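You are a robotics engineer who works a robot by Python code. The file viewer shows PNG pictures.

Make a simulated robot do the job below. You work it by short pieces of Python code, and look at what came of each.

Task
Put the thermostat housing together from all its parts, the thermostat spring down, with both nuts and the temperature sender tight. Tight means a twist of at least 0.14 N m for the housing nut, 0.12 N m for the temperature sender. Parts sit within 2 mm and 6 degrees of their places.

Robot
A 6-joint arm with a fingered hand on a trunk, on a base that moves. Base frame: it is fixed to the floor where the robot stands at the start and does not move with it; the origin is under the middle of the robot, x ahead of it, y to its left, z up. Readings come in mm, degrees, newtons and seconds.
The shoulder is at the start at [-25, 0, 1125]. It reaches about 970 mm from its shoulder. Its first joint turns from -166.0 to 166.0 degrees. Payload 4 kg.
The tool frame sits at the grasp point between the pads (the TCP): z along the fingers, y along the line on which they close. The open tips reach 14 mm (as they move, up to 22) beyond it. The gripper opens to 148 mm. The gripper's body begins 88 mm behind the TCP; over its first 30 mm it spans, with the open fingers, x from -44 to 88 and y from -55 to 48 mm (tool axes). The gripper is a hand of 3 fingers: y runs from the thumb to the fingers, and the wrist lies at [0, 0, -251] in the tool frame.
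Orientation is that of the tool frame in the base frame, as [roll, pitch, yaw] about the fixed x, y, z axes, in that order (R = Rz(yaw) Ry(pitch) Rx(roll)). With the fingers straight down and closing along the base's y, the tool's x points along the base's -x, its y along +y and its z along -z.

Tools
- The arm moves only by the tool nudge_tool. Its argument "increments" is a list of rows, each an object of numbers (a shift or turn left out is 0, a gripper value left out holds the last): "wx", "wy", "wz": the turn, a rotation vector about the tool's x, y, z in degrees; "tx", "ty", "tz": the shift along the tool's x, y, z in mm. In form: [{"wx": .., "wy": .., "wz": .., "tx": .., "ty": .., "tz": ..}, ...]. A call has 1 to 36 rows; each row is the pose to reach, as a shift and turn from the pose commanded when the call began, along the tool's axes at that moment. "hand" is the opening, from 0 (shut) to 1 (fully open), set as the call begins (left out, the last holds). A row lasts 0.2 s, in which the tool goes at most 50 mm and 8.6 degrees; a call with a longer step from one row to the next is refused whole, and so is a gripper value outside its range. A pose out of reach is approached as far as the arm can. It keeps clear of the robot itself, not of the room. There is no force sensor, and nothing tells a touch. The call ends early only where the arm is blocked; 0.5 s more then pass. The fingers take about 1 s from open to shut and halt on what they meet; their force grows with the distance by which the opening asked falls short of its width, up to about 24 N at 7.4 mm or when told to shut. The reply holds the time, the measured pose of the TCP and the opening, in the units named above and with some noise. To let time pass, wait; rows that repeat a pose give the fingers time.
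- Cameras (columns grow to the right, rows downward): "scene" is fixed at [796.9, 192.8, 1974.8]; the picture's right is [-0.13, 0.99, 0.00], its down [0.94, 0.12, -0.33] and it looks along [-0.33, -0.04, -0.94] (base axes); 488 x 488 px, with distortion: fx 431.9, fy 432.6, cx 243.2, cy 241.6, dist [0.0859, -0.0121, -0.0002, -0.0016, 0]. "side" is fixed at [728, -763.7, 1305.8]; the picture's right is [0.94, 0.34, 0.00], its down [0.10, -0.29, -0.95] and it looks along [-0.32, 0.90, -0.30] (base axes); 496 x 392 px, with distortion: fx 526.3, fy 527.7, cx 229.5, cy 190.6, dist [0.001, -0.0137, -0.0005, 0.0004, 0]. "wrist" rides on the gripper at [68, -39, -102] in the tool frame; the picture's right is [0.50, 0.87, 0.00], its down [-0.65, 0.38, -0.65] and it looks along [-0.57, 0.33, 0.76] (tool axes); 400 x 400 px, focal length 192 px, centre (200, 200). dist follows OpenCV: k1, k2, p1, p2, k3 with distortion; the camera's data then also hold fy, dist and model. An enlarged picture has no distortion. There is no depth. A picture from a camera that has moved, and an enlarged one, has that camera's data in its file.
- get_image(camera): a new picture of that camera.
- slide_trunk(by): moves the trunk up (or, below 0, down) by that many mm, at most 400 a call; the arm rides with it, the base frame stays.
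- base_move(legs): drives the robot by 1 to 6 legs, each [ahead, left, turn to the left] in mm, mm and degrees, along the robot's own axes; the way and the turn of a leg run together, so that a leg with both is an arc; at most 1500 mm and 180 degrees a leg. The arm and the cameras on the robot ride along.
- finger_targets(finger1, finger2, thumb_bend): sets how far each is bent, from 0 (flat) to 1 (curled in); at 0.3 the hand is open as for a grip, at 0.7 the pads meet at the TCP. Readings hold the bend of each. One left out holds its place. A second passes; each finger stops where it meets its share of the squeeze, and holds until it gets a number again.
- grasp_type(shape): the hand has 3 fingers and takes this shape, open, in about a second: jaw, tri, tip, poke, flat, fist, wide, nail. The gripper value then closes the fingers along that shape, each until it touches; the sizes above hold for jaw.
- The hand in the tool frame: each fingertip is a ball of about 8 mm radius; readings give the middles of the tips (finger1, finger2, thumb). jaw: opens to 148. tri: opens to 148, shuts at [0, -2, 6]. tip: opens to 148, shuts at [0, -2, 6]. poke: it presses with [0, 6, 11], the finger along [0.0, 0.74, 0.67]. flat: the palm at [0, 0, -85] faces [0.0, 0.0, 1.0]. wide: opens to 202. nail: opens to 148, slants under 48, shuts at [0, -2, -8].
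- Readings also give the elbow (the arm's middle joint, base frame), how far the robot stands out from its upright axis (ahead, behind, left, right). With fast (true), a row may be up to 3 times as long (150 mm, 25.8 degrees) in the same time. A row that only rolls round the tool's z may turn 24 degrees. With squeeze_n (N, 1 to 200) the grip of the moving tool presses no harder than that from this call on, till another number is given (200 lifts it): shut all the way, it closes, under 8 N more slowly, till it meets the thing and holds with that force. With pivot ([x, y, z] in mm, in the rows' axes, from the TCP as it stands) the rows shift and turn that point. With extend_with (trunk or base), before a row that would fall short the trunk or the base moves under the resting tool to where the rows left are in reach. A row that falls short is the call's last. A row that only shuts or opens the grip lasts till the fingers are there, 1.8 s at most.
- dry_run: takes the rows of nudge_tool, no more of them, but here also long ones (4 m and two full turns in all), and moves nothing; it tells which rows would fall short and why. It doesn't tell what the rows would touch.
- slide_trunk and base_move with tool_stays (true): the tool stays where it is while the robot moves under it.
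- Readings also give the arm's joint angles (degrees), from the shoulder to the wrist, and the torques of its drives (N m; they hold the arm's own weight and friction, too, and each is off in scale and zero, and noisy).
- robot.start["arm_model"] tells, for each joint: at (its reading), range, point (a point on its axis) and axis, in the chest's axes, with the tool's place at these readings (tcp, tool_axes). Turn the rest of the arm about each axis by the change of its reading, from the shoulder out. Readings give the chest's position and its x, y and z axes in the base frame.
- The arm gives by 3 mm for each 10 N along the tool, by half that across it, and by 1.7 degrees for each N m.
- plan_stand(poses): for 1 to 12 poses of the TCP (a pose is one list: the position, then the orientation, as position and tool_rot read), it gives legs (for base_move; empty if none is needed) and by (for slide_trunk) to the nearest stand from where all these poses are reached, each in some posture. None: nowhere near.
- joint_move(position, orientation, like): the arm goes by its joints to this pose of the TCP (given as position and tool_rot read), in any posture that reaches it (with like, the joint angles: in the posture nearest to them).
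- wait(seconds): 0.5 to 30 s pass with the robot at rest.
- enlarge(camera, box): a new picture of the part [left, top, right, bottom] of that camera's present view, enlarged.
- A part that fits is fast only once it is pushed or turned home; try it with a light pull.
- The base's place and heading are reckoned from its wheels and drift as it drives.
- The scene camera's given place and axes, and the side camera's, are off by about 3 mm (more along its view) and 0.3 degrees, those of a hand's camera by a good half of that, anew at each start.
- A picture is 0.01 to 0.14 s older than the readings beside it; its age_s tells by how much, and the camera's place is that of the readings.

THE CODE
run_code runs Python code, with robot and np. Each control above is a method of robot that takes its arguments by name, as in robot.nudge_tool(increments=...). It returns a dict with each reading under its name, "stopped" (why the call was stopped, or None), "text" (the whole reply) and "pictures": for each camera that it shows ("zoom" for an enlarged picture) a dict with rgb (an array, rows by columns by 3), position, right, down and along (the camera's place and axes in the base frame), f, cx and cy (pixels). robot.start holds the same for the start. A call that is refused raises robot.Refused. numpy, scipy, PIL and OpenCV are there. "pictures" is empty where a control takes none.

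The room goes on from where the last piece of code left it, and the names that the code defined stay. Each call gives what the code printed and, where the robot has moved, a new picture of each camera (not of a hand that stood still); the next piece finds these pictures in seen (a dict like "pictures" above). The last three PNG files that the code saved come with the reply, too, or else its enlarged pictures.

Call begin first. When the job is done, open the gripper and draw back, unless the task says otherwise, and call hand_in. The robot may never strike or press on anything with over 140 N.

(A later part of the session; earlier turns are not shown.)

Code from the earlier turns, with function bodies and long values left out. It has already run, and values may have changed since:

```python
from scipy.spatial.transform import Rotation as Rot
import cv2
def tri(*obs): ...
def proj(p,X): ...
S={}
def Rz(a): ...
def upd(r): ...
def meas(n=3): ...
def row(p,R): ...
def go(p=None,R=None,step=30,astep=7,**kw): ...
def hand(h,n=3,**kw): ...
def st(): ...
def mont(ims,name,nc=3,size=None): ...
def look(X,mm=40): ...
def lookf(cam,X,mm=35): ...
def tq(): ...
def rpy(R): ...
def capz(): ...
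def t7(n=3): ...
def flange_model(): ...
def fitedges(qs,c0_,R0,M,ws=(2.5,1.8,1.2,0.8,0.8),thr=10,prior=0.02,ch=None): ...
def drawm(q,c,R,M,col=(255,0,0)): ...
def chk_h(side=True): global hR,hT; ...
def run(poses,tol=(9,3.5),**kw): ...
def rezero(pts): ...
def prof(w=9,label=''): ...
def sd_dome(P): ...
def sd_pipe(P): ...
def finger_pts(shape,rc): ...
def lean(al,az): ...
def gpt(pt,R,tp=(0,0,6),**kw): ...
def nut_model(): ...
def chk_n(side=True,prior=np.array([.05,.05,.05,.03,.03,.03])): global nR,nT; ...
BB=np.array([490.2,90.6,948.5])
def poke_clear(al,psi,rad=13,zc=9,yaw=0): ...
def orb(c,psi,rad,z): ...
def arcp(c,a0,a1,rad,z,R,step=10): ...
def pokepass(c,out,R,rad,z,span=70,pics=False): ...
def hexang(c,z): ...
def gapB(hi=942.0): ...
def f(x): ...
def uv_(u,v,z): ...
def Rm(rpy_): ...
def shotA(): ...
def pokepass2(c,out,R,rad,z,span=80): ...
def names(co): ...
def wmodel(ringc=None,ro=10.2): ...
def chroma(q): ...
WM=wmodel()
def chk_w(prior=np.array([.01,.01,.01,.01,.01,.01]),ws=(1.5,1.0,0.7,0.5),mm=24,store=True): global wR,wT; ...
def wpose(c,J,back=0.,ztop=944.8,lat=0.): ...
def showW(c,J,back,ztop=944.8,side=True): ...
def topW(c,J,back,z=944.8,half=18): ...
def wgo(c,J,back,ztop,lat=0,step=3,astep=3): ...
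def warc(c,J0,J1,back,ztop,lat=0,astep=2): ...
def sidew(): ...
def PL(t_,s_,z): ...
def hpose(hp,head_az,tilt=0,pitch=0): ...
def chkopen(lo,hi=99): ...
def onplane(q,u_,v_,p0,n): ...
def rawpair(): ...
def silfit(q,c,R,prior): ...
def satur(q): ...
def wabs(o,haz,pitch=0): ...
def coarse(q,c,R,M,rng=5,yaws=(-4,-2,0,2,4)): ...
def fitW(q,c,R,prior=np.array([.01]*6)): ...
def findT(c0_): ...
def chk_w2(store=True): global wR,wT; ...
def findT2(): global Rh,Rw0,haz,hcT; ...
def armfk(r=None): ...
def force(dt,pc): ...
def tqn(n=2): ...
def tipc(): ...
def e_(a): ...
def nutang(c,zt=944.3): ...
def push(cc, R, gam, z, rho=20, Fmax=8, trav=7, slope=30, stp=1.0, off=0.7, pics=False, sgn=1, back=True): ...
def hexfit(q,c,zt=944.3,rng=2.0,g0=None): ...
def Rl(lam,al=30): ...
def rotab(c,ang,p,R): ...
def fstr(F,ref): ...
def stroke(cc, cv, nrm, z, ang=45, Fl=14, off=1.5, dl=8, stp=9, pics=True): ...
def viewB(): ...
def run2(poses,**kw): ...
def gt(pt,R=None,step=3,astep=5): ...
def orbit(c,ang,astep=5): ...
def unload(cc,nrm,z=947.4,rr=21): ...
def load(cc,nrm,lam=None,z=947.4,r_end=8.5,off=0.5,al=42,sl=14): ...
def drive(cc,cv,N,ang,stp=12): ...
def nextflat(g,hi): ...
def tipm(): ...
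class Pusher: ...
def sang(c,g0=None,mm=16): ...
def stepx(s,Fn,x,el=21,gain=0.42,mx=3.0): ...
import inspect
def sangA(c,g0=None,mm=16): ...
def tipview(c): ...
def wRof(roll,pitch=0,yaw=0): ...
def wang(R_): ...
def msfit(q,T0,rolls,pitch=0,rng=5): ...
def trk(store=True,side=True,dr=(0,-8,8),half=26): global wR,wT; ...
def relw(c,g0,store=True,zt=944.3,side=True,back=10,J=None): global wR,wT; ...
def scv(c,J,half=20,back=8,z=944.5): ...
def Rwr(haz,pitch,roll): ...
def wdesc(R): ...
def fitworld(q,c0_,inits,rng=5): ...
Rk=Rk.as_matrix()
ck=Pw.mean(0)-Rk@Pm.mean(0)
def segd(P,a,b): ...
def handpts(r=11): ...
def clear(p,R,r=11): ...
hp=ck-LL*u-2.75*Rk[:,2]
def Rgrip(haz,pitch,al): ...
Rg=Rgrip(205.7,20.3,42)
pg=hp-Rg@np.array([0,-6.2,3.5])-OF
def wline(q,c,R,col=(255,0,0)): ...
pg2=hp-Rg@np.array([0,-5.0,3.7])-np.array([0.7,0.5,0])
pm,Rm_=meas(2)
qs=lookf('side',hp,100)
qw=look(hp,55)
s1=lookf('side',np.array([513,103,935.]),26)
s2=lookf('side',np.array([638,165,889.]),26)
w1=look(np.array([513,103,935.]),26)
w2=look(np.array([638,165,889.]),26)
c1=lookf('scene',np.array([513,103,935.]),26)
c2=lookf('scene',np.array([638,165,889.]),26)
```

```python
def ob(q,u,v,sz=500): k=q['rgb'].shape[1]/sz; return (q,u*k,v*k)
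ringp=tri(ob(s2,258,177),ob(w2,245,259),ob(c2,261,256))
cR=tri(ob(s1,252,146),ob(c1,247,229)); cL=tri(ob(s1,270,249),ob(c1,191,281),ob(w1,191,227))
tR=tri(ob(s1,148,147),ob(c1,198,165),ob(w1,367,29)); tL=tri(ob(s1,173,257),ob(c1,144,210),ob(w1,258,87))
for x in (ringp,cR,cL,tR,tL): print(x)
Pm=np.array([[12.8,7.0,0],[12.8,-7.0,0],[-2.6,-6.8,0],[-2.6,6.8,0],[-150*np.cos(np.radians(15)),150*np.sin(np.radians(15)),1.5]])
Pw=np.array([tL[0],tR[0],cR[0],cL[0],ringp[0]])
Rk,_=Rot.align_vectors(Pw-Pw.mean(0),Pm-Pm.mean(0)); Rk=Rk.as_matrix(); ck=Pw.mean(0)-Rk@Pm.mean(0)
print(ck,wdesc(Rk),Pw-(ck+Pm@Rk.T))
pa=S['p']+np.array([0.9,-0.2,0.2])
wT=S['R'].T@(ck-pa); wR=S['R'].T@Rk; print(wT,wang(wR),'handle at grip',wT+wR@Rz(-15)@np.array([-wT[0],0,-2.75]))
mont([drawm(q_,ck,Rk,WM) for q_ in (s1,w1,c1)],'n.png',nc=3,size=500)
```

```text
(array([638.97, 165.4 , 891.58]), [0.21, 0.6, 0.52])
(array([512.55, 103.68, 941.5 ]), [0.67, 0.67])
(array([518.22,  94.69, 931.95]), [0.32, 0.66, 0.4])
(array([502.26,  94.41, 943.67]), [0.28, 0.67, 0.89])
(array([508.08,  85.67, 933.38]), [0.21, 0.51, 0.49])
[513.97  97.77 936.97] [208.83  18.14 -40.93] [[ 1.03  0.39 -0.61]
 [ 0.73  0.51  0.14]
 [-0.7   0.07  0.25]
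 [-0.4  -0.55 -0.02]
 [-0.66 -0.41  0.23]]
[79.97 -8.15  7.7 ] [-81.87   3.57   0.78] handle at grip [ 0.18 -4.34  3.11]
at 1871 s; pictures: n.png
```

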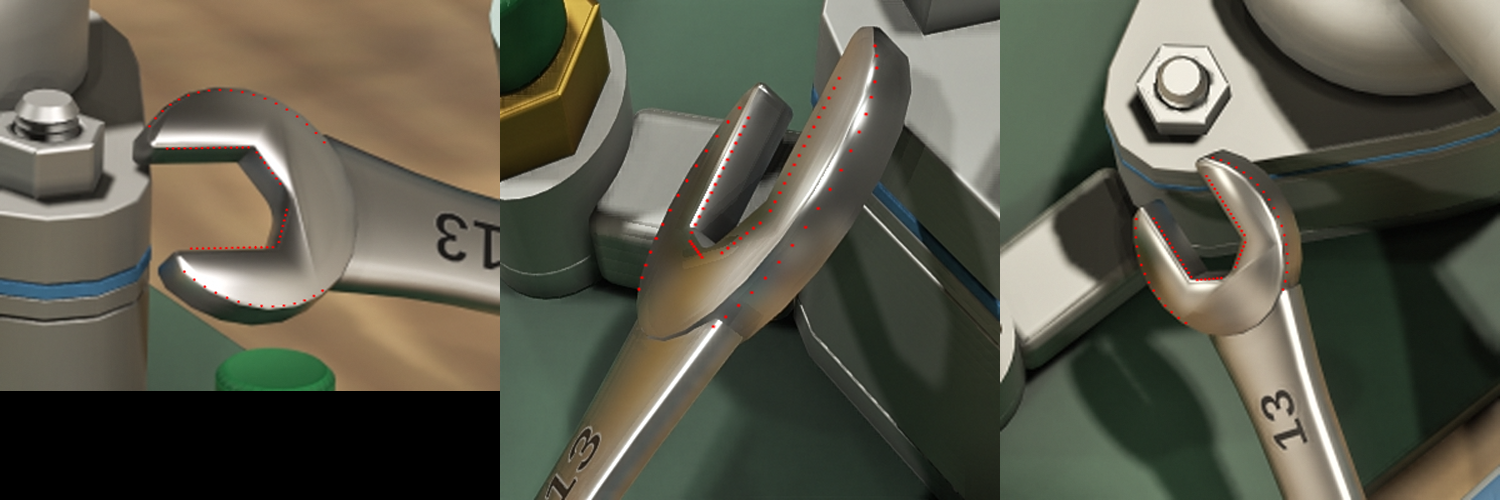

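```python
def hview(show=True):
    a=robot.enlarge(camera='wrist',box=[230,0,330,100])['pictures']['zoom']['rgb']
    b=robot.enlarge(camera='wrist',box=[135,165,235,265])['pictures']['zoom']['rgb']
    if show: print('t %.0f'%S['r']['time_s'],S['r']['opening'],S['r']['fingertips'])
    return [a,b]
ims=hview()
go(S['p']+[3,1,6],S['R'],step=3)
go(S['p']+[25,10,12],S['R'],step=6)
ims+=hview()
upd(robot.wait(seconds=6)); ims+=hview()
mont([ims[i] for i in (0,2,4,1,3,5)],'n.png',nc=3,size=450)
```

```text
t 1871 2.1 [[4.2, -0.7, 5.0], [-3.1, -0.4, 4.8], [0.2, -10.0, 4.0]]
t 1874 2.0 [[4.2, -0.7, 5.0], [-2.9, -0.3, 3.8], [-0.3, -8.9, 3.0]]
t 1880 2.0 [[4.2, -0.7, 5.0], [-2.9, -0.3, 3.8], [-0.3, -8.9, 3.0]]
at 1880 s; pictures: scene, wrist, side, n.png
```

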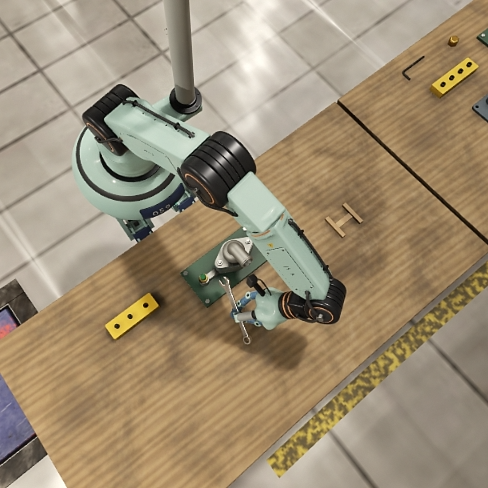

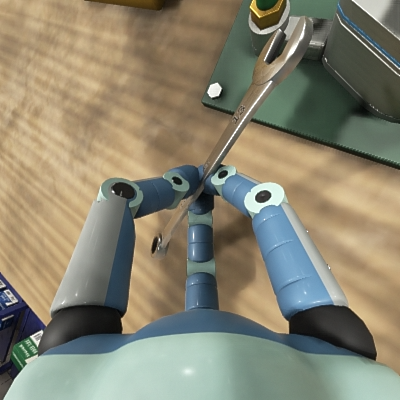

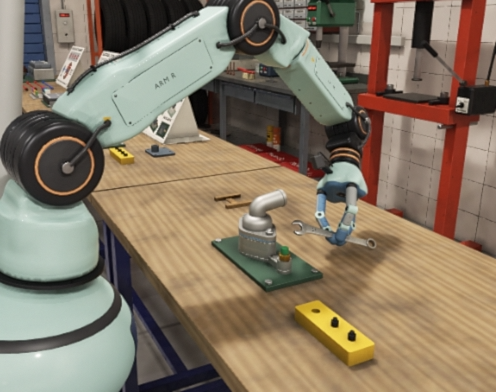

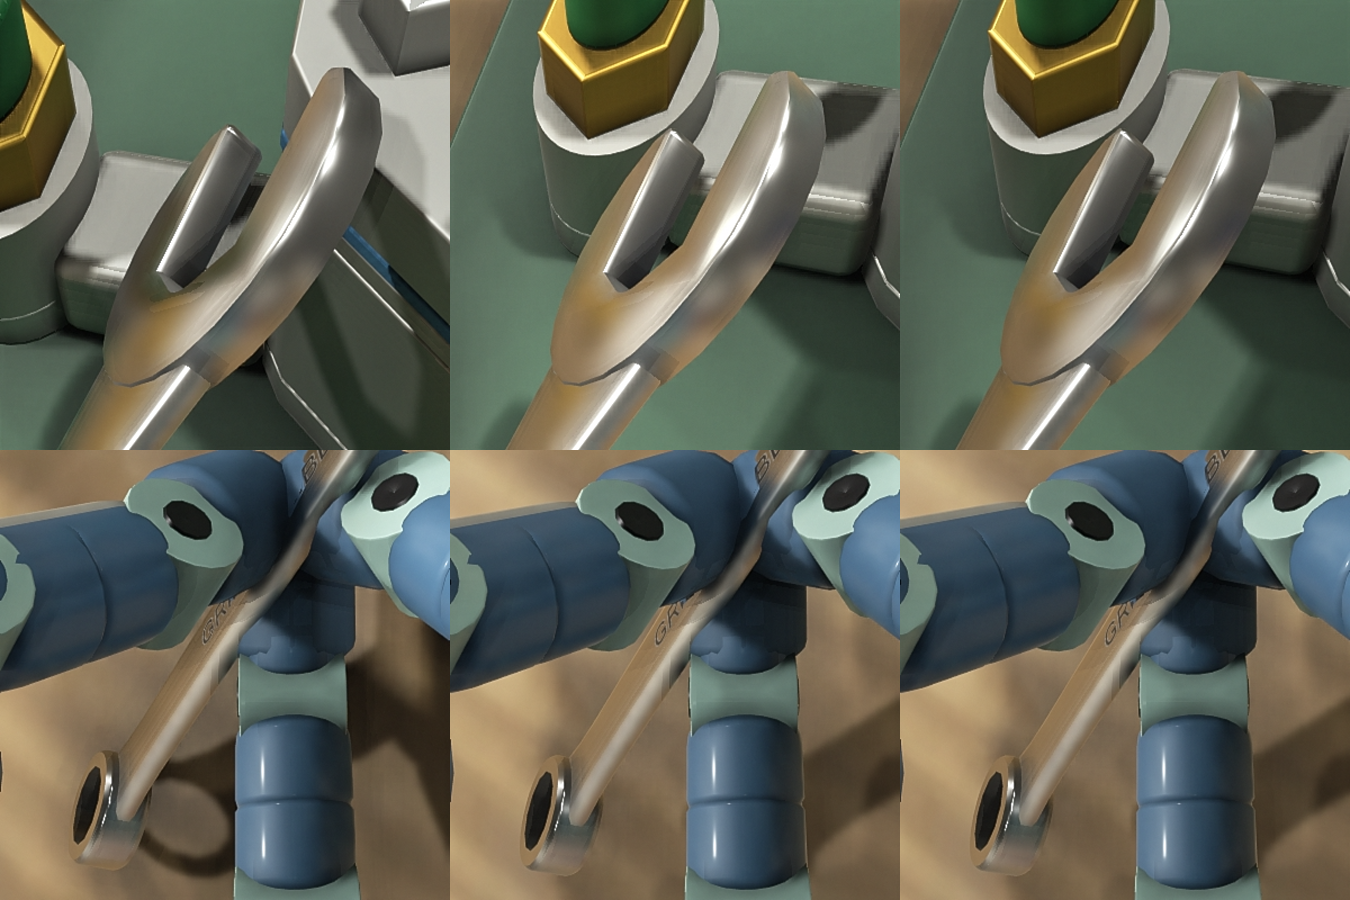

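```python
OFFW=np.array([0.9,0.6,0.])
def dryseq(ps):
    t=robot.dry_run(increments=[row(*q) for q in ps])['text']; return t.split('\n')[0][:300]
way=[(np.array([612,150,975.]),Rgrip(203,10,35))]
for ps_ in (0,-25,-50,-70): way.append((orb(BB,ps_,125,985),Rgrip(ps_+180,0,35+(0 if ps_>-30 else 10))))
way.append((orb(BB,-90,120,985),Rgrip(90,0,62)))
way.append(wpose(BB,95,26,975))
print(dryseq(way))
for p,R in way: print(p,clear(p,R))
p,R=wpose(BB,95,17,944.8); print(p,R[:,2],clear(p,R)); p,R=wpose(BB,95,0,944.5); print(clear(p,R))
```

```text
every row is in reach
[612. 150. 975.] pipe/f1 53 bench/f2 77 plate/f1 87 dome/f1 94
[615.2  90.6 985. ] pipe/f1 70 plate/f1 77 cap/f1 80 hex/f1 82
[603.49  37.77 985.  ] cap/f1 63 hex/f1 68 plate/f1 76 bench/f1 89
[570.55  -5.16 985.  ] cap/f1 54 hex/f1 62 tray/f2 66 plate/f1 77
[532.95 -26.86 985.  ] cap/f1 58 hex/f1 65 tray/f2 70 plate/f1 75
[490.2 -29.4 985. ] cap/f1 59 hex/f1 66 plate/f1 74 tray/palm 75
[481.48 -18.7  968.4 ] tray/palm 22 cap/f1 40 hex/f1 43 plate/f1 53
[480.69  -9.73 938.2 ] [-0.96  0.23 -0.14] tray/palm -5 hex/f1 20 plate/f1 23 bench/palm 25
tray/palm 2 hex/f1 3 cap/f1 9 plate/f1 22
at 1880 s; pictures: scene, wrist, side
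```

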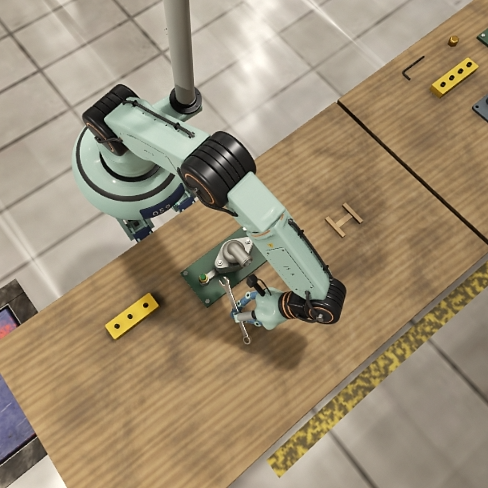

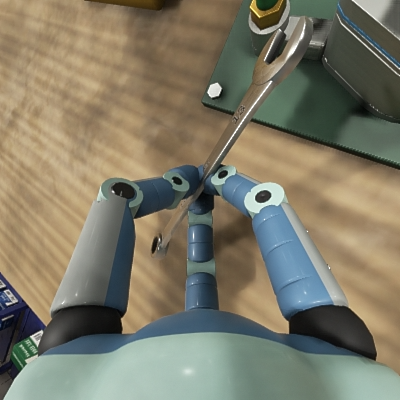

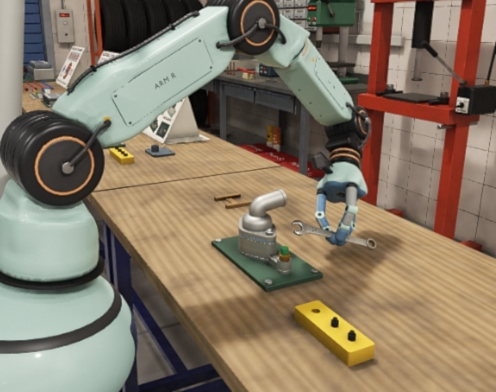

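```python
src=inspect.getsource(clear).replace("'tray':box(np.array([643,-105]),135,66,22,914)","'tray':box(np.array([637,-110]),135,66,23,900.5),'peg':np.minimum(cyl(np.array([641.2,-114]),6.5,916),cyl(np.array([667.7,-140.5]),6.5,916))")
exec(src)
for J_,b_ in ((95,17),(95,0),(80,0),(65,0),(55,0)):
    p,R=wpose(BB,J_,b_,944.5); print(J_,b_,clear(p,R))
for p,R in way:
    go(p,R,step=15,astep=6); chkopen(1.0,4)
st(); ims=hview()
mont(ims,'n.png',nc=2,size=450)
```

```text
95 17 tray/palm 7 hex/f1 19 plate/f1 22 bench/palm 24
95 0 hex/f1 3 cap/f1 9 tray/palm 12 plate/f1 22
80 0 peg/wrist -1 tray/wrist 8 hex/f1 15 cap/f1 21
65 0 peg/wrist 2 tray/wrist 10 plate/f1 22 bench/palm 24
55 0 plate/f1 22 bench/palm 24 tray/wrist 30 peg/wrist 32
pos [482.2 -19.5 968.4] err [ 0.72 -0.8   0.  ] rerr [ 0.07 -0.01 -0.15] phi -15.2 open 1.8 tips [[4.2, -0.7, 5.0], [-2.9, -0.3, 3.8], [-0.3, -8.9, 3.0]] q [33.4, 48.8, 0.0, 102.2, 26.1, 104.1, 6.2]
t 1890 1.8 [[4.2, -0.7, 5.0], [-2.9, -0.3, 3.8], [-0.3, -8.9, 3.0]]
at 1890 s; pictures: scene, wrist, side, n.png
```

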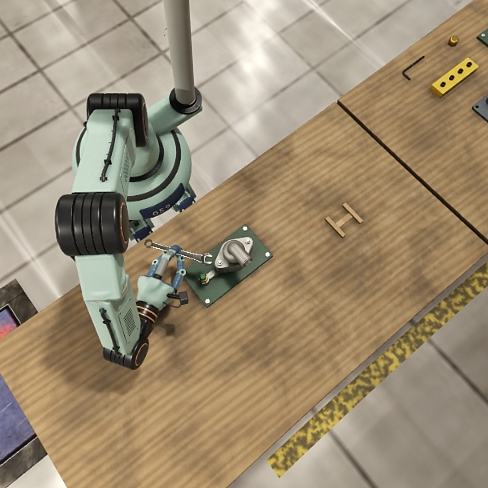

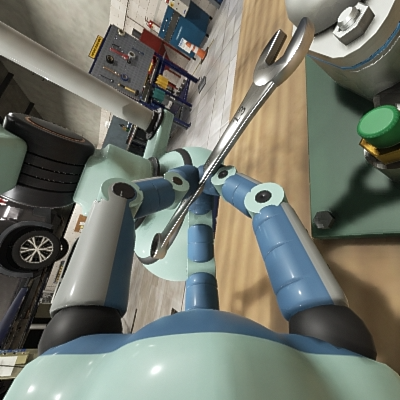

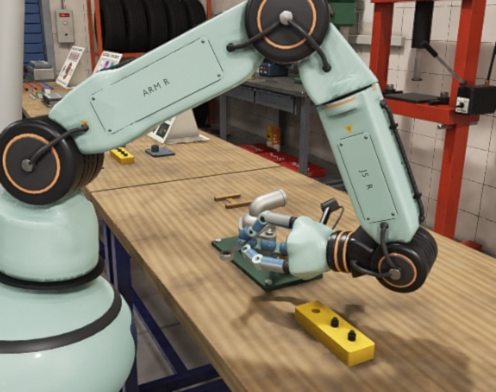

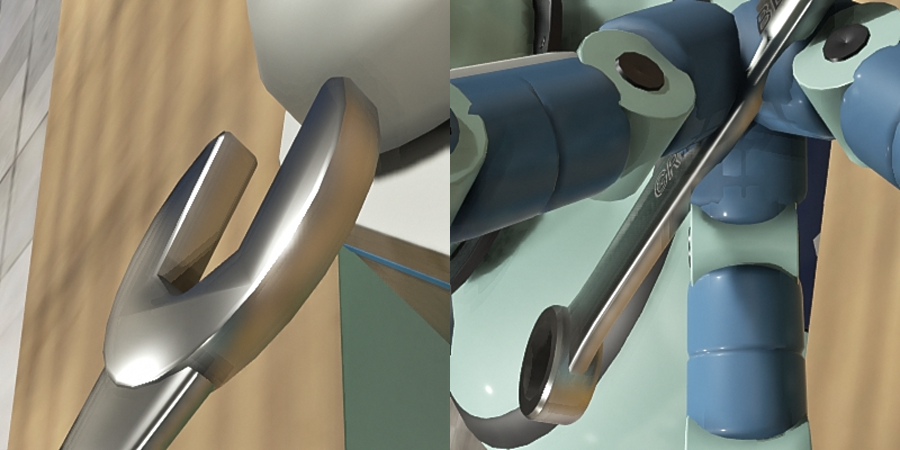

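```python
J=95.3
wgo(BB,J,19,958,step=5); wgo(BB,J,17,949,step=3)
def pred(): 
    pa=S['p']+OFFW; return pa+S['R']@wT,S['R']@wR
def views(c,J,back,z,half=20):
    cw,Rw=pred(); q,im=scv(c,J,half,back/2,z)
    w=look((cw+np.r_[c[:2],944])/2,half+2)
    iw=drawm(w,w['ap']+w['aR']@wT,w['aR']@wR,WM)
    return q,w,[im,iw]
q,w,ims=views(BB,J,17,949)
mont(ims+[lookf('side',np.array([600,-40,920.]),170)['rgb']],'n.png',nc=3,size=650); st(); print(pred()[0])
```

```text
pos [483.   -8.5 941.7] err [ 1.78  1.28 -0.7 ] rerr [ 0.05 -0.1  -0.35] phi -15.1 open 1.8 tips [[4.2, -0.7, 5.0], [-2.9, -0.3, 3.8], [-0.3, -8.9, 3.0]] q [32.1, 52.3, 0.0, 100.4, 27.1, 102.2, 5.9]
[492.05  70.69 949.  ]
at 1892 s; pictures: scene, wrist, side, n.png
```

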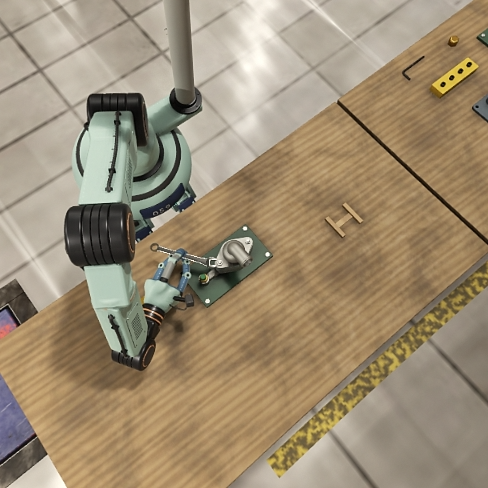

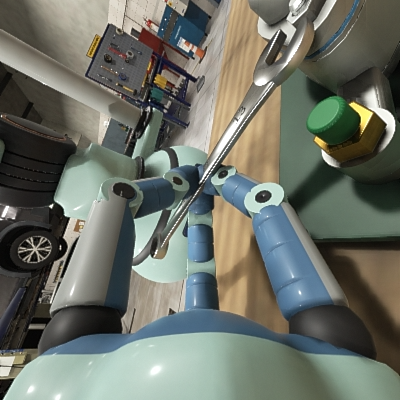

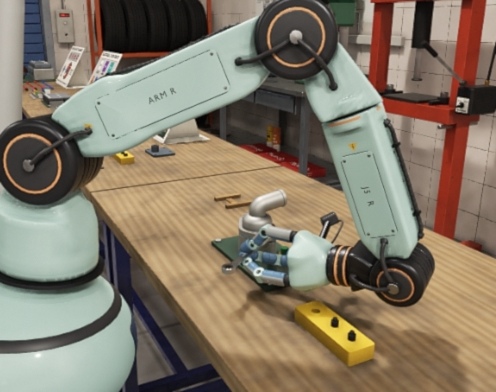

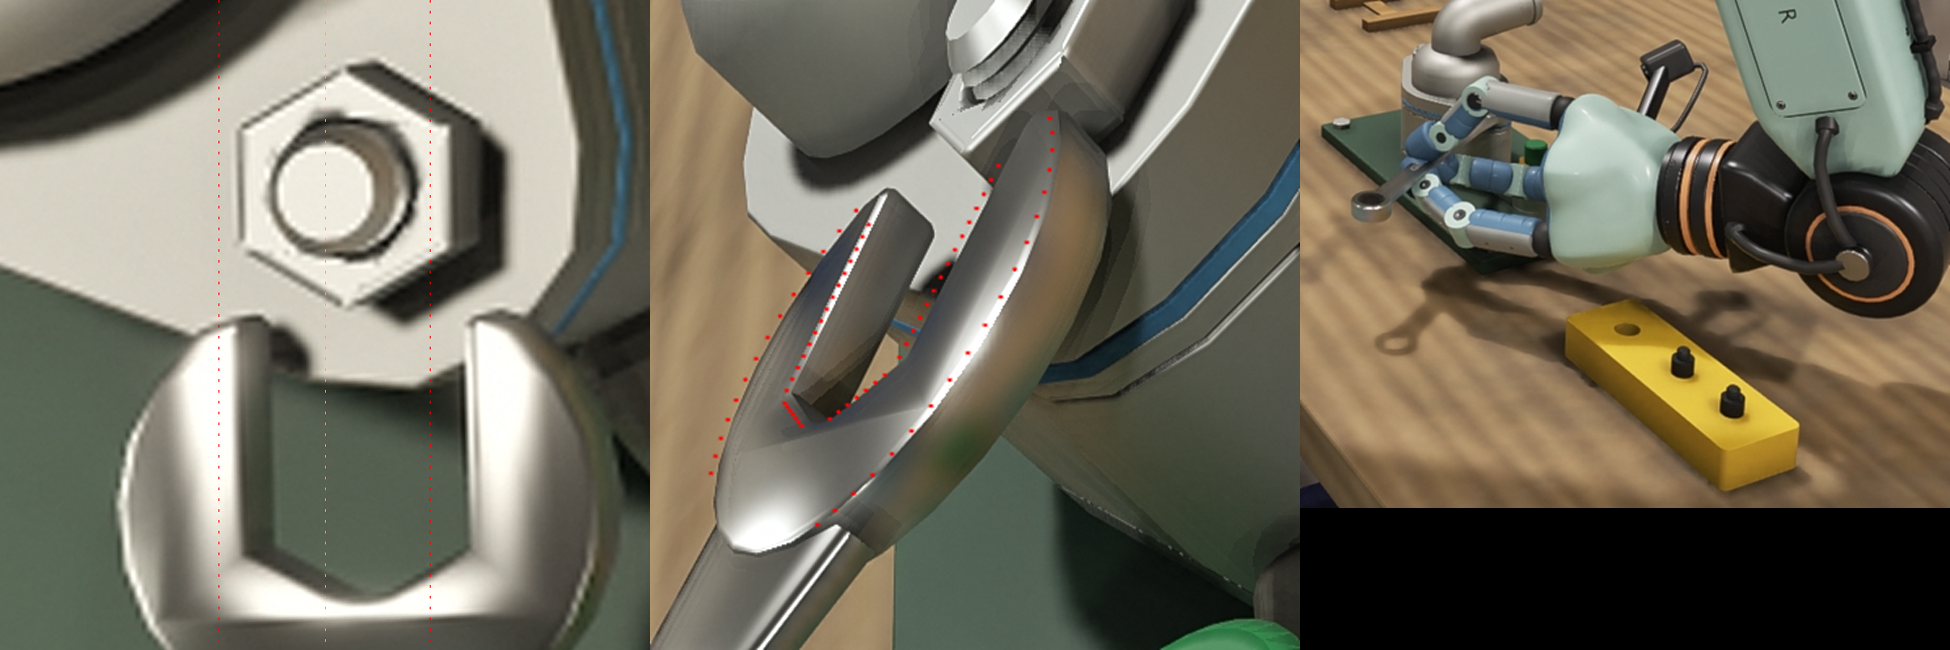

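```python
def fit2(c,g0,cw0,Rw0_,dsc=(-0.35,-0.25),half=22,store=False):
    # head pose from scene+wrist, each camera registered on the nut
    cen=(cw0+np.r_[c[:2],944])/2
    q=lookf('scene',cen,half*1.2); q=dict(q); q['position']=np.array(q['position'])-np.r_[dsc,0]
    w=dict(look(cen,half)); ga,d,s_,imw=hexfit(w,np.r_[c[:2],0.],rng=3.0,g0=g0); w['position']=np.array(w['position'])-np.r_[d,0]
    qq=satur(q); c1_,R1_=coarse(qq,cw0,Rw0_,WM,rng=3,yaws=(-2,0,2))
    c2_,R2_,e,n=fitedges([qq,satur(w)],c1_,R1_,WM,ws=(1.0,0.8,0.6,0.5),prior=np.array([.01,.01,.03,.1,.1,.02]))
    ee=R2_.T@(np.r_[c[:2],944.3]-c2_); an=rpy(R2_)
    print('head',c2_,an,round(e,2),n,'nutfit',d,round(ga,1),round(s_),'| back %.2f lat(+ = nut left) %.2f dz %.2f'%(ee[0]-3,ee[1],-ee[2]))
    w2=dict(w); w2['rgb']=imw
    return c2_,R2_,ee,[drawm(q,c2_,R2_,WM),drawm(w2,c2_,R2_,WM)]
go(S['p']+1.8*e_(J+90)+2*e_(J)+[0,0,-3.3],S['R'],step=2)
cw,Rw=pred(); print(cw)
c2_,R2_,ee,ims=fit2(BB,35,cw+2*e_(J-90),Rw)
q,im=scv(BB,J,20,7,944.8)
mont([im]+ims,'n.png',nc=3,size=650); st()
```

```text
[490.07  72.51 945.7 ]
head [491.46  72.06 946.4 ] [ 7.42 -5.55 97.08] 0.07 [61, 62] nutfit [-2.84  0.92] 36.0 136 | back 15.26 lat(+ = nut left) -1.53 dz 3.72
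pos [482.   -7.9 938.3] err [ 2.76  0.05 -0.8 ] rerr [ 0.05 -0.1  -0.35] phi -15.1 open 1.4 tips [[3.6, 0.0, 5.6], [-1.7, 1.1, 4.1], [0.9, -6.2, 2.7]] q [32.0, 52.7, 0.0, 100.4, 27.2, 101.9, 5.8]
at 1893 s; pictures: scene, wrist, side, n.png
```

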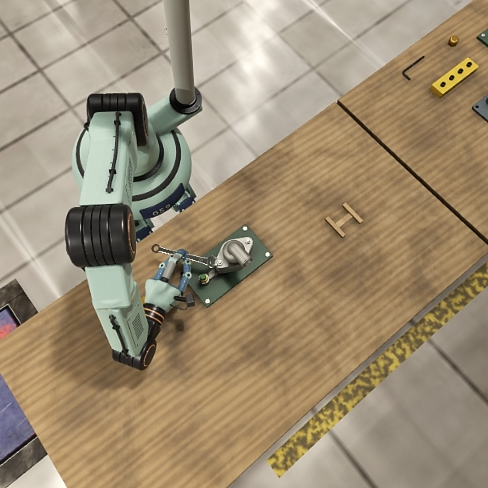

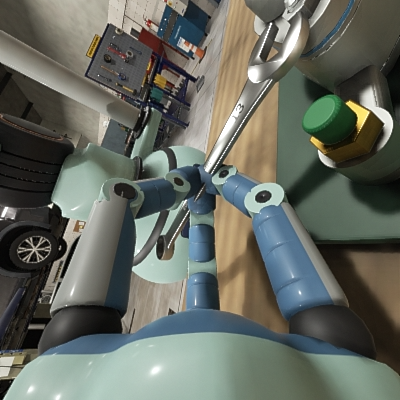

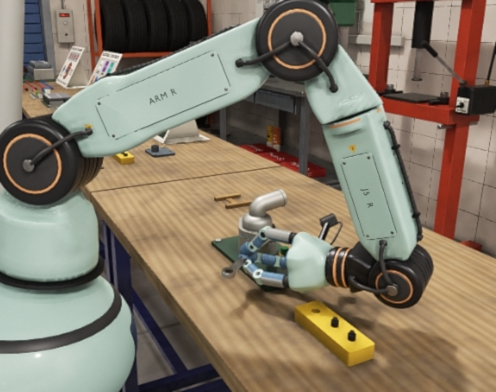

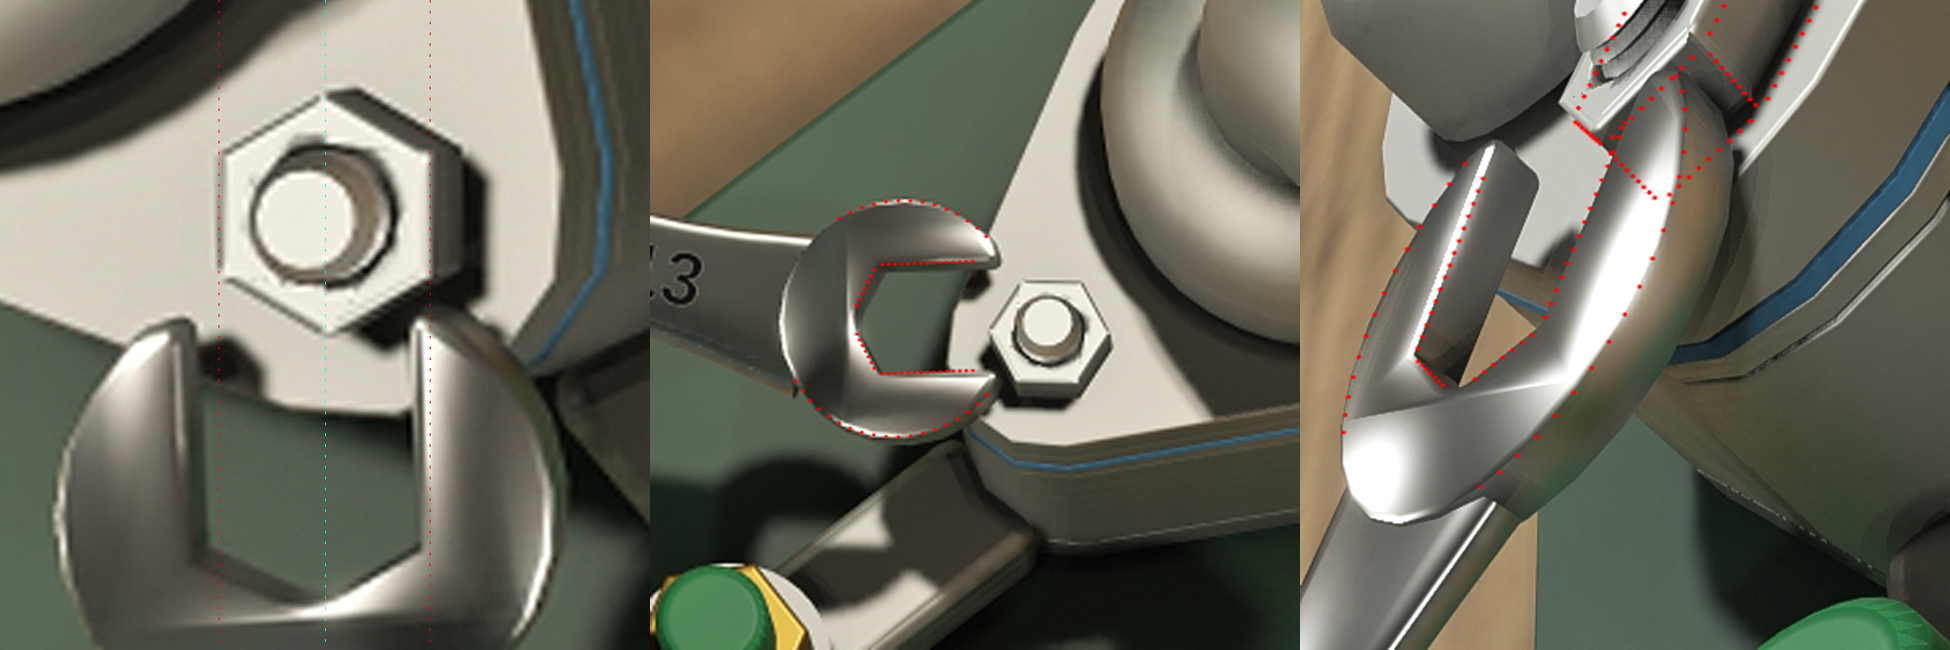

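```python
g=S['p']+S['R']@np.array([0,-3,4.]); rp=c2_+R2_@np.array([-144.9,38.8,1.5])
G=[lookf('side',g,35),look(g,30),lookf('scene',g,35),lookf('side',rp,30),look(rp,30),lookf('scene',rp,30)]
mont([x['rgb'] for x in G],'n.png',nc=3,size=500); print(S['r']['time_s'],S['r']['bend'],S['r']['fingertips'],S['r']['opening'])
```

```text
1892.9 [0.71, 0.72, 0.68] [[3.6, 0.0, 5.6], [-1.7, 1.1, 4.1], [0.9, -6.2, 2.7]] 1.4
at 1893 s; pictures: n.png
```

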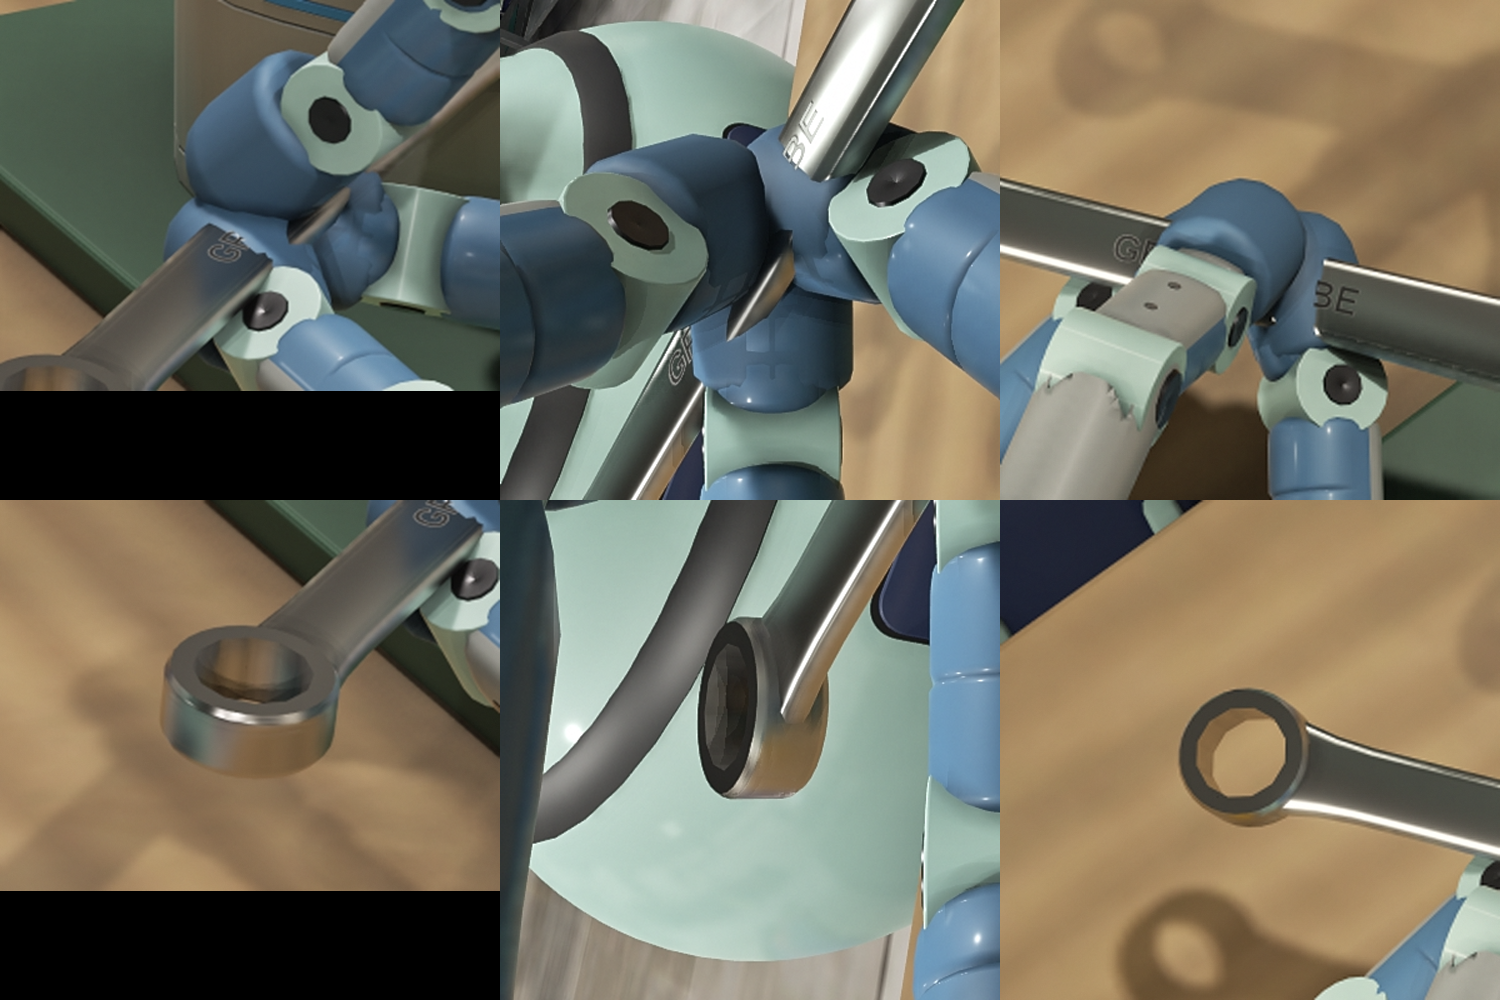

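```python
rp=tri(ob(G[3],252,171),ob(G[4],227,207),ob(G[5],241,251)); print(rp)
pa=S['p']+np.array([1.5,0.5,-0.5])
hT=S['R'].T@(c2_-2.75*R2_[:,2]-pa); rT=S['R'].T@(rp[0]-4.3*R2_[:,2]-pa)
print(hT,rT,'mid',rT+(hT-rT)*(-rT[0])/(hT[0]-rT[0]),wang(S['R'].T@R2_))
print(S['r']['text'])
```

```text
(array([470.39, -74.95, 941.28]), [0.23, 1.05, 1.0])
[79.94 -6.59  7.5 ] [-67.86   2.54  -4.53] mid [ 0.   -1.65  0.99] [-72.95   4.94   4.47]
time_s: 1892.9
position: [482.0, -7.9, 938.3]
tool_rot: [-98.2, 0.2, 76.3]
opening: 1.4
shape: jaw
bend: [0.71, 0.72, 0.68]
fingertips: [[3.6, 0.0, 5.6], [-1.7, 1.1, 4.1], [0.9, -6.2, 2.7]]
joint angles: [32.0, 52.7, 0.0, 100.4, 27.2, 101.9, 5.8]
joint torques: [1.05, -19.97, -0.14, -2.41, 0.11, 1.23, 0.0]
elbow: [563.3, -79.1, 1285.3]
joints allow a turn about the tool's z of: [160.0, -170.0]
trunk travel left (down, up): [-275.0, 42.0]
robot x, y, heading: [250.0, -148.9, 44.2]
stands out: [452.0, 278.0, 331.0, 328.0]
chest position: [213.9, -187.2, 1129.2]
chest axes: [[0.7088, 0.6928, -0.1328], [-0.699, 0.7151, 0.0], [0.095, 0.0928, 0.9911]]
at 1893 s; pictures: none, as the robot has not moved
```

```python
run([(S['p'],S['R'])]*5,squeeze_n=11)
ims=hview()
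G=[lookf('side',g,35),lookf('scene',g,35)]
mont(ims+[x['rgb'] for x in G],'n.png',nc=2,size=500)
```

```text
t 1894 0.8 [[4.7, 1.0, 5.2], [-1.2, 1.0, 5.2], [-0.3, -8.7, 3.3]]
at 1894 s; pictures: scene, wrist, side, n.png
```

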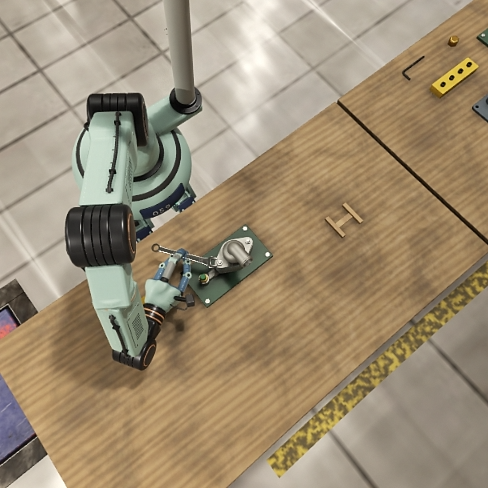

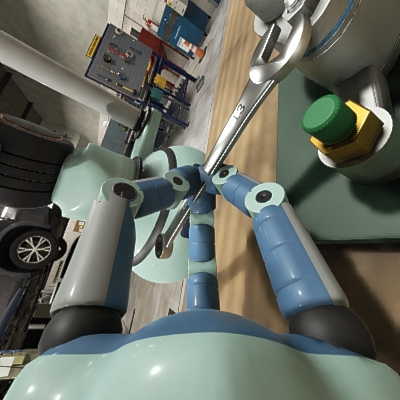

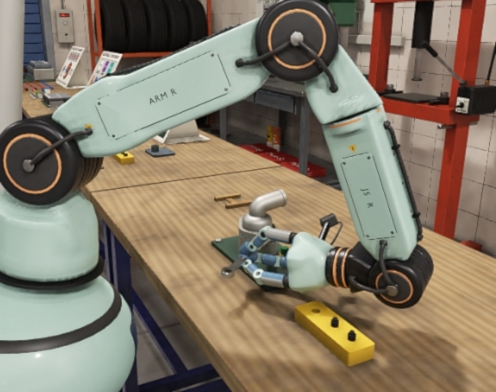

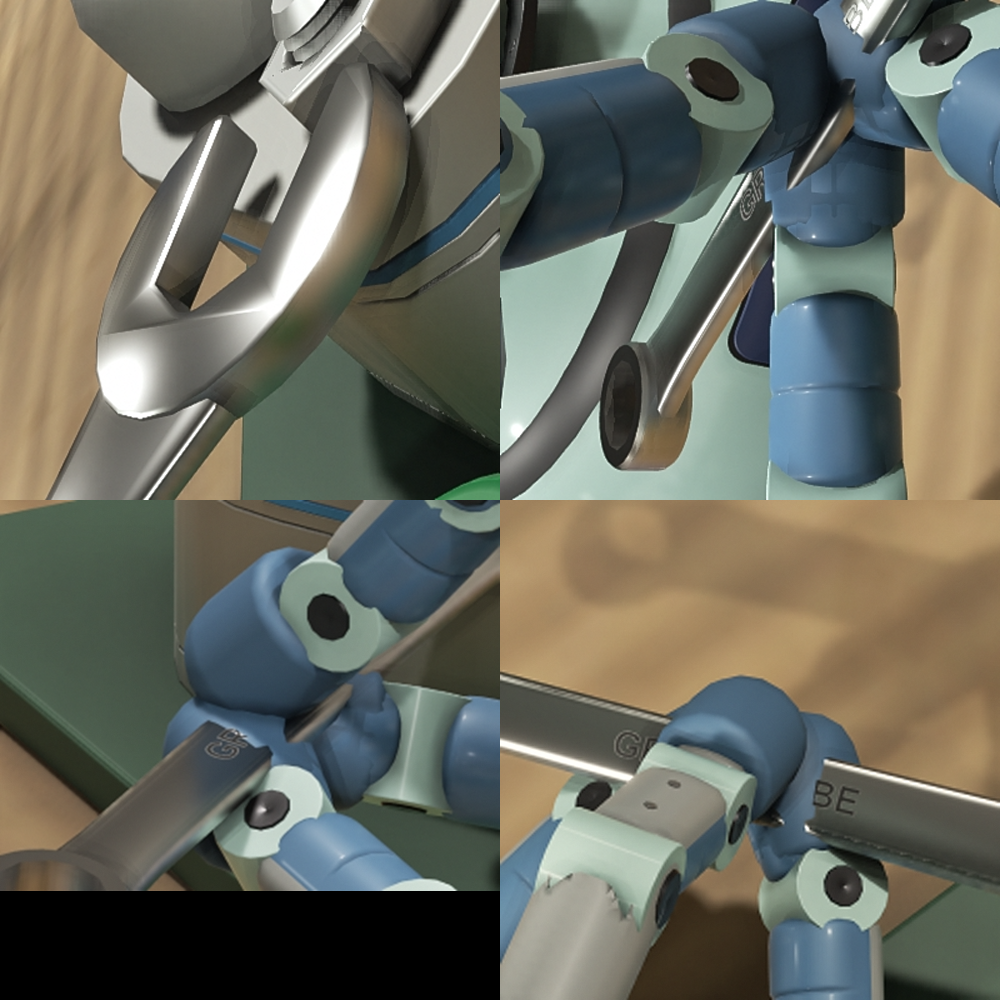

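```python
i0=hview()
upd(robot.wait(seconds=4))
i1=hview()
q,im=scv(BB,J,20,7,944.8)
mont([i0[0],i1[0],im,i0[1],i1[1]],'n.png',nc=3,size=500)
```

```text
t 1894 0.8 [[4.7, 1.0, 5.2], [-1.2, 1.0, 5.2], [-0.3, -8.7, 3.3]]
t 1898 0.5 [[4.7, 1.0, 5.2], [-1.2, 1.0, 5.2], [-0.7, -8.2, 4.1]]
at 1898 s; pictures: scene, wrist, side, n.png
```

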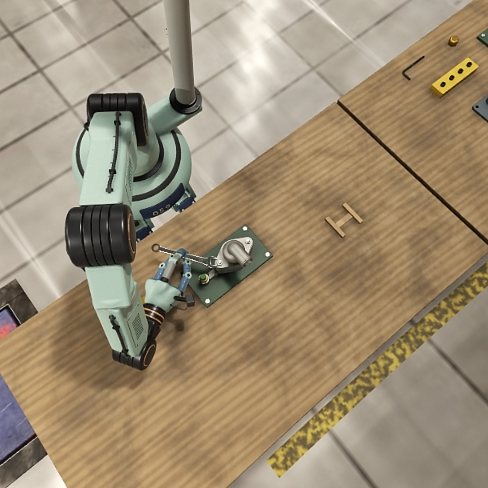

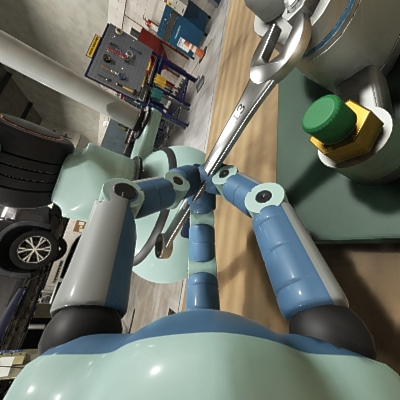

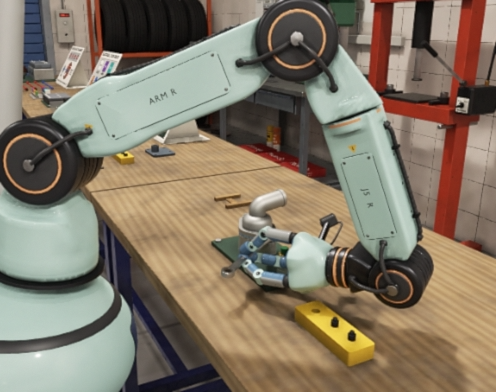

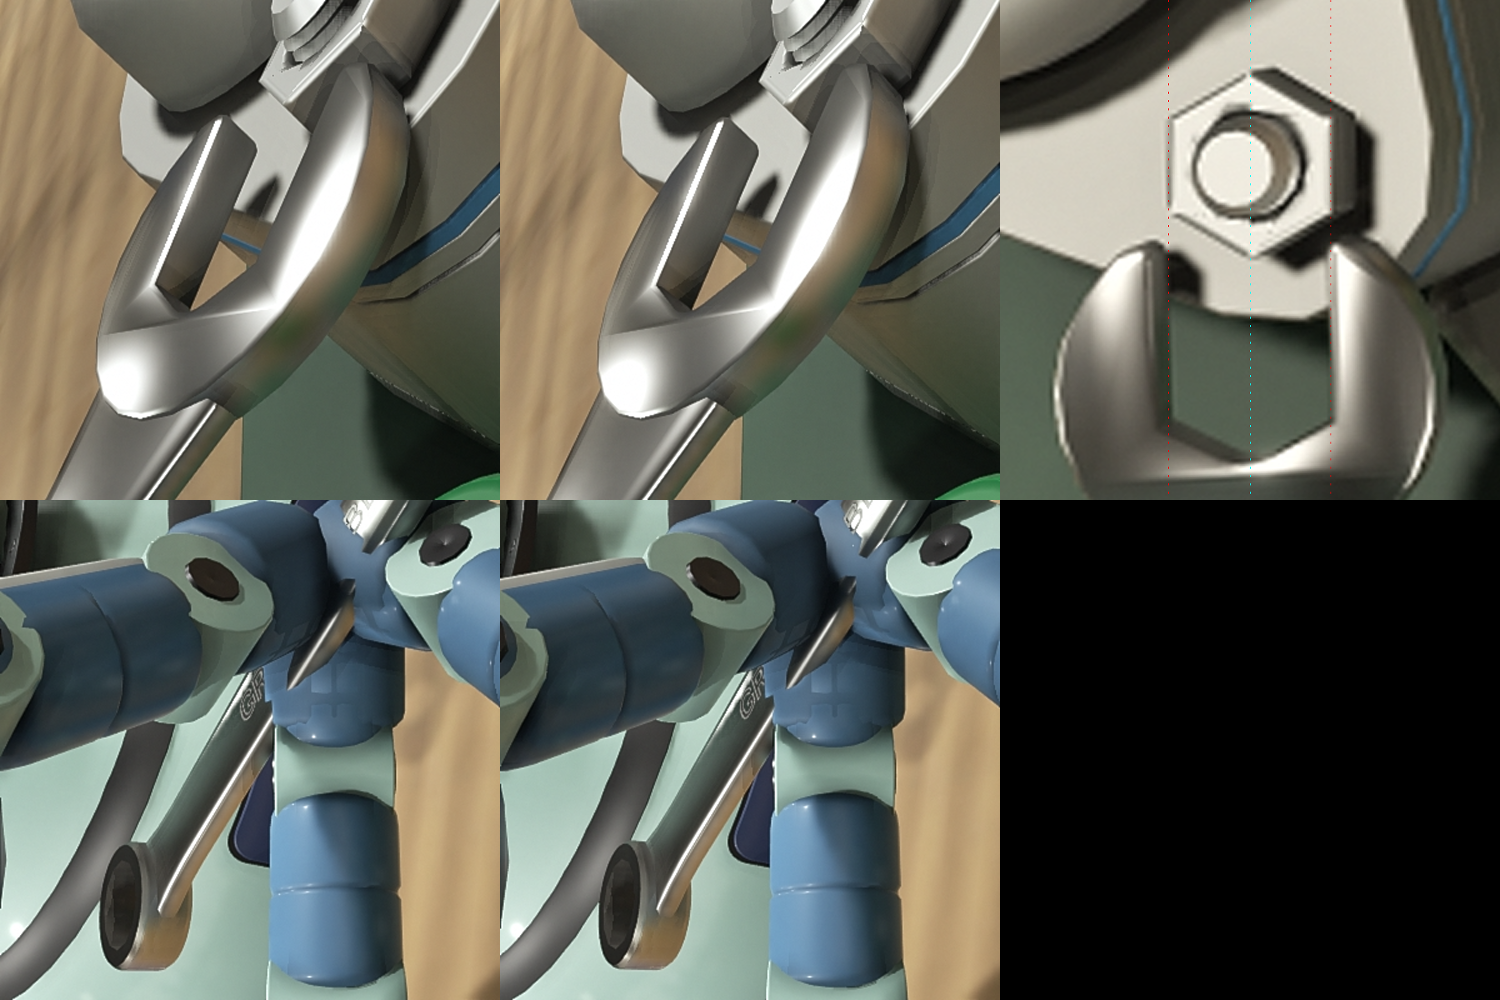

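```python
def ringfit(q,c,n,ro=10.1,ri=6.45):
    # ring top face centre near c, normal n; returns pixel of centre by edge matching of inner+outer circles
    g_=cv2.GaussianBlur(q['rgb'].astype(np.float32).mean(2),(0,0),1.0); G_=np.hypot(cv2.Sobel(g_,cv2.CV_32F,1,0),cv2.Sobel(g_,cv2.CV_32F,0,1))**0.5
    a=np.cross(n,[1,0,0.]); a/=np.linalg.norm(a); b=np.cross(n,a); t=np.linspace(0,2*np.pi,48,endpoint=False)[:,None]
    P=np.r_[c+ro*(np.cos(t)*a+np.sin(t)*b),c+ri*(np.cos(t)*a+np.sin(t)*b)]; uv=proj(q,P); sc=q['f']/np.linalg.norm(c-q['position'])
    o=np.arange(-4,4.01,0.15)*sc; D=np.stack(np.meshgrid(o,o),-1).reshape(-1,1,2); U=(uv[None]+D).astype(np.float32)
    s=cv2.remap(G_,U[...,0],U[...,1],cv2.INTER_LINEAR).sum(1); d=D[s.argmax(),0]
    im=q['rgb'].copy()
    for u_,v_ in uv+d: cv2.circle(im,(int(u_*16),int(v_*16)),14,(255,0,0),-1,cv2.LINE_AA,4)
    return proj(q,c)+d,im
RINGM=np.array([-148.5*np.cos(np.radians(15)),148.5*np.sin(np.radians(15)),1.5])
def wfix(w,off):
    # wrist picture re-placed at the commanded pose + off
    w=dict(w); pa=S['p']+off; w['position']=np.array(w['position'])+(pa-w['ap']); w['ap']=pa; return w
def refit(off,cw0,Rw0_,dsc=(-0.35,-0.25),store=True):
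    global wT,wR
    q=dict(lookf('scene',cw0,26)); q['position']=np.array(q['position'])-np.r_[dsc,0]
    w=wfix(look(cw0,22),off); qq=satur(q); ww=satur(w)
    c1_,R1_=coarse(qq,cw0,Rw0_,WM,rng=3,yaws=(-2,0,2))
    c_,R_,e,n=fitedges([qq,ww],c1_,R1_,WM,ws=(1.2,0.8,0.6,0.5),prior=np.array([.01,.01,.01,.03,.03,.02]))
    r0=c_+R_@RINGM
    q2=dict(lookf('scene',r0,26)); q2['position']=np.array(q2['position'])-np.r_[dsc,0]; w2=wfix(look(r0,30),off)
    uq,iq=ringfit(q2,r0,R_[:,2]); uw,iw=ringfit(w2,r0,R_[:,2]); rp=tri((q2,*uq),(w2,*uw))
    a=R_@RINGM; b=rp[0]-c_; ax=np.cross(a,b); ax=ax/np.linalg.norm(ax)*np.arccos(np.clip(a@b/np.linalg.norm(a)/np.linalg.norm(b),-1,1))
    R2=Rot.from_rotvec(ax).as_matrix()@R_
    print('head',c_,wdesc(R_),round(e,2),n,'ring',rp,round(np.linalg.norm(b),1),'->',wdesc(R2))
    if store: wT=S['R'].T@(c_-S['p']-off); wR=S['R'].T@R2; print('in hand',wT,wang(wR))
    return c_,R2,[drawm(q,c_,R2,WM),drawm(w,c_,R2,WM),iq,iw]
OFFW=np.array([1.7,0.5,-0.6])
c2_,R2_,ims=refit(OFFW,np.array([490.3,72.3,945]),Rwr(81.5,3.5,8))
mont(ims,'n.png',nc=2,size=500)
```

```text
head [492.13  72.31 945.77] [81.73  2.   12.45] 0.1 [58, 19] ring (array([468.98, -74.64, 942.14]), [1.22, 1.22]) 148.8 -> [80.92  1.97 12.47]
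in hand [80.15 -8.64  6.37] [-69.26   3.91   2.82]
at 1898 s; pictures: n.png
```

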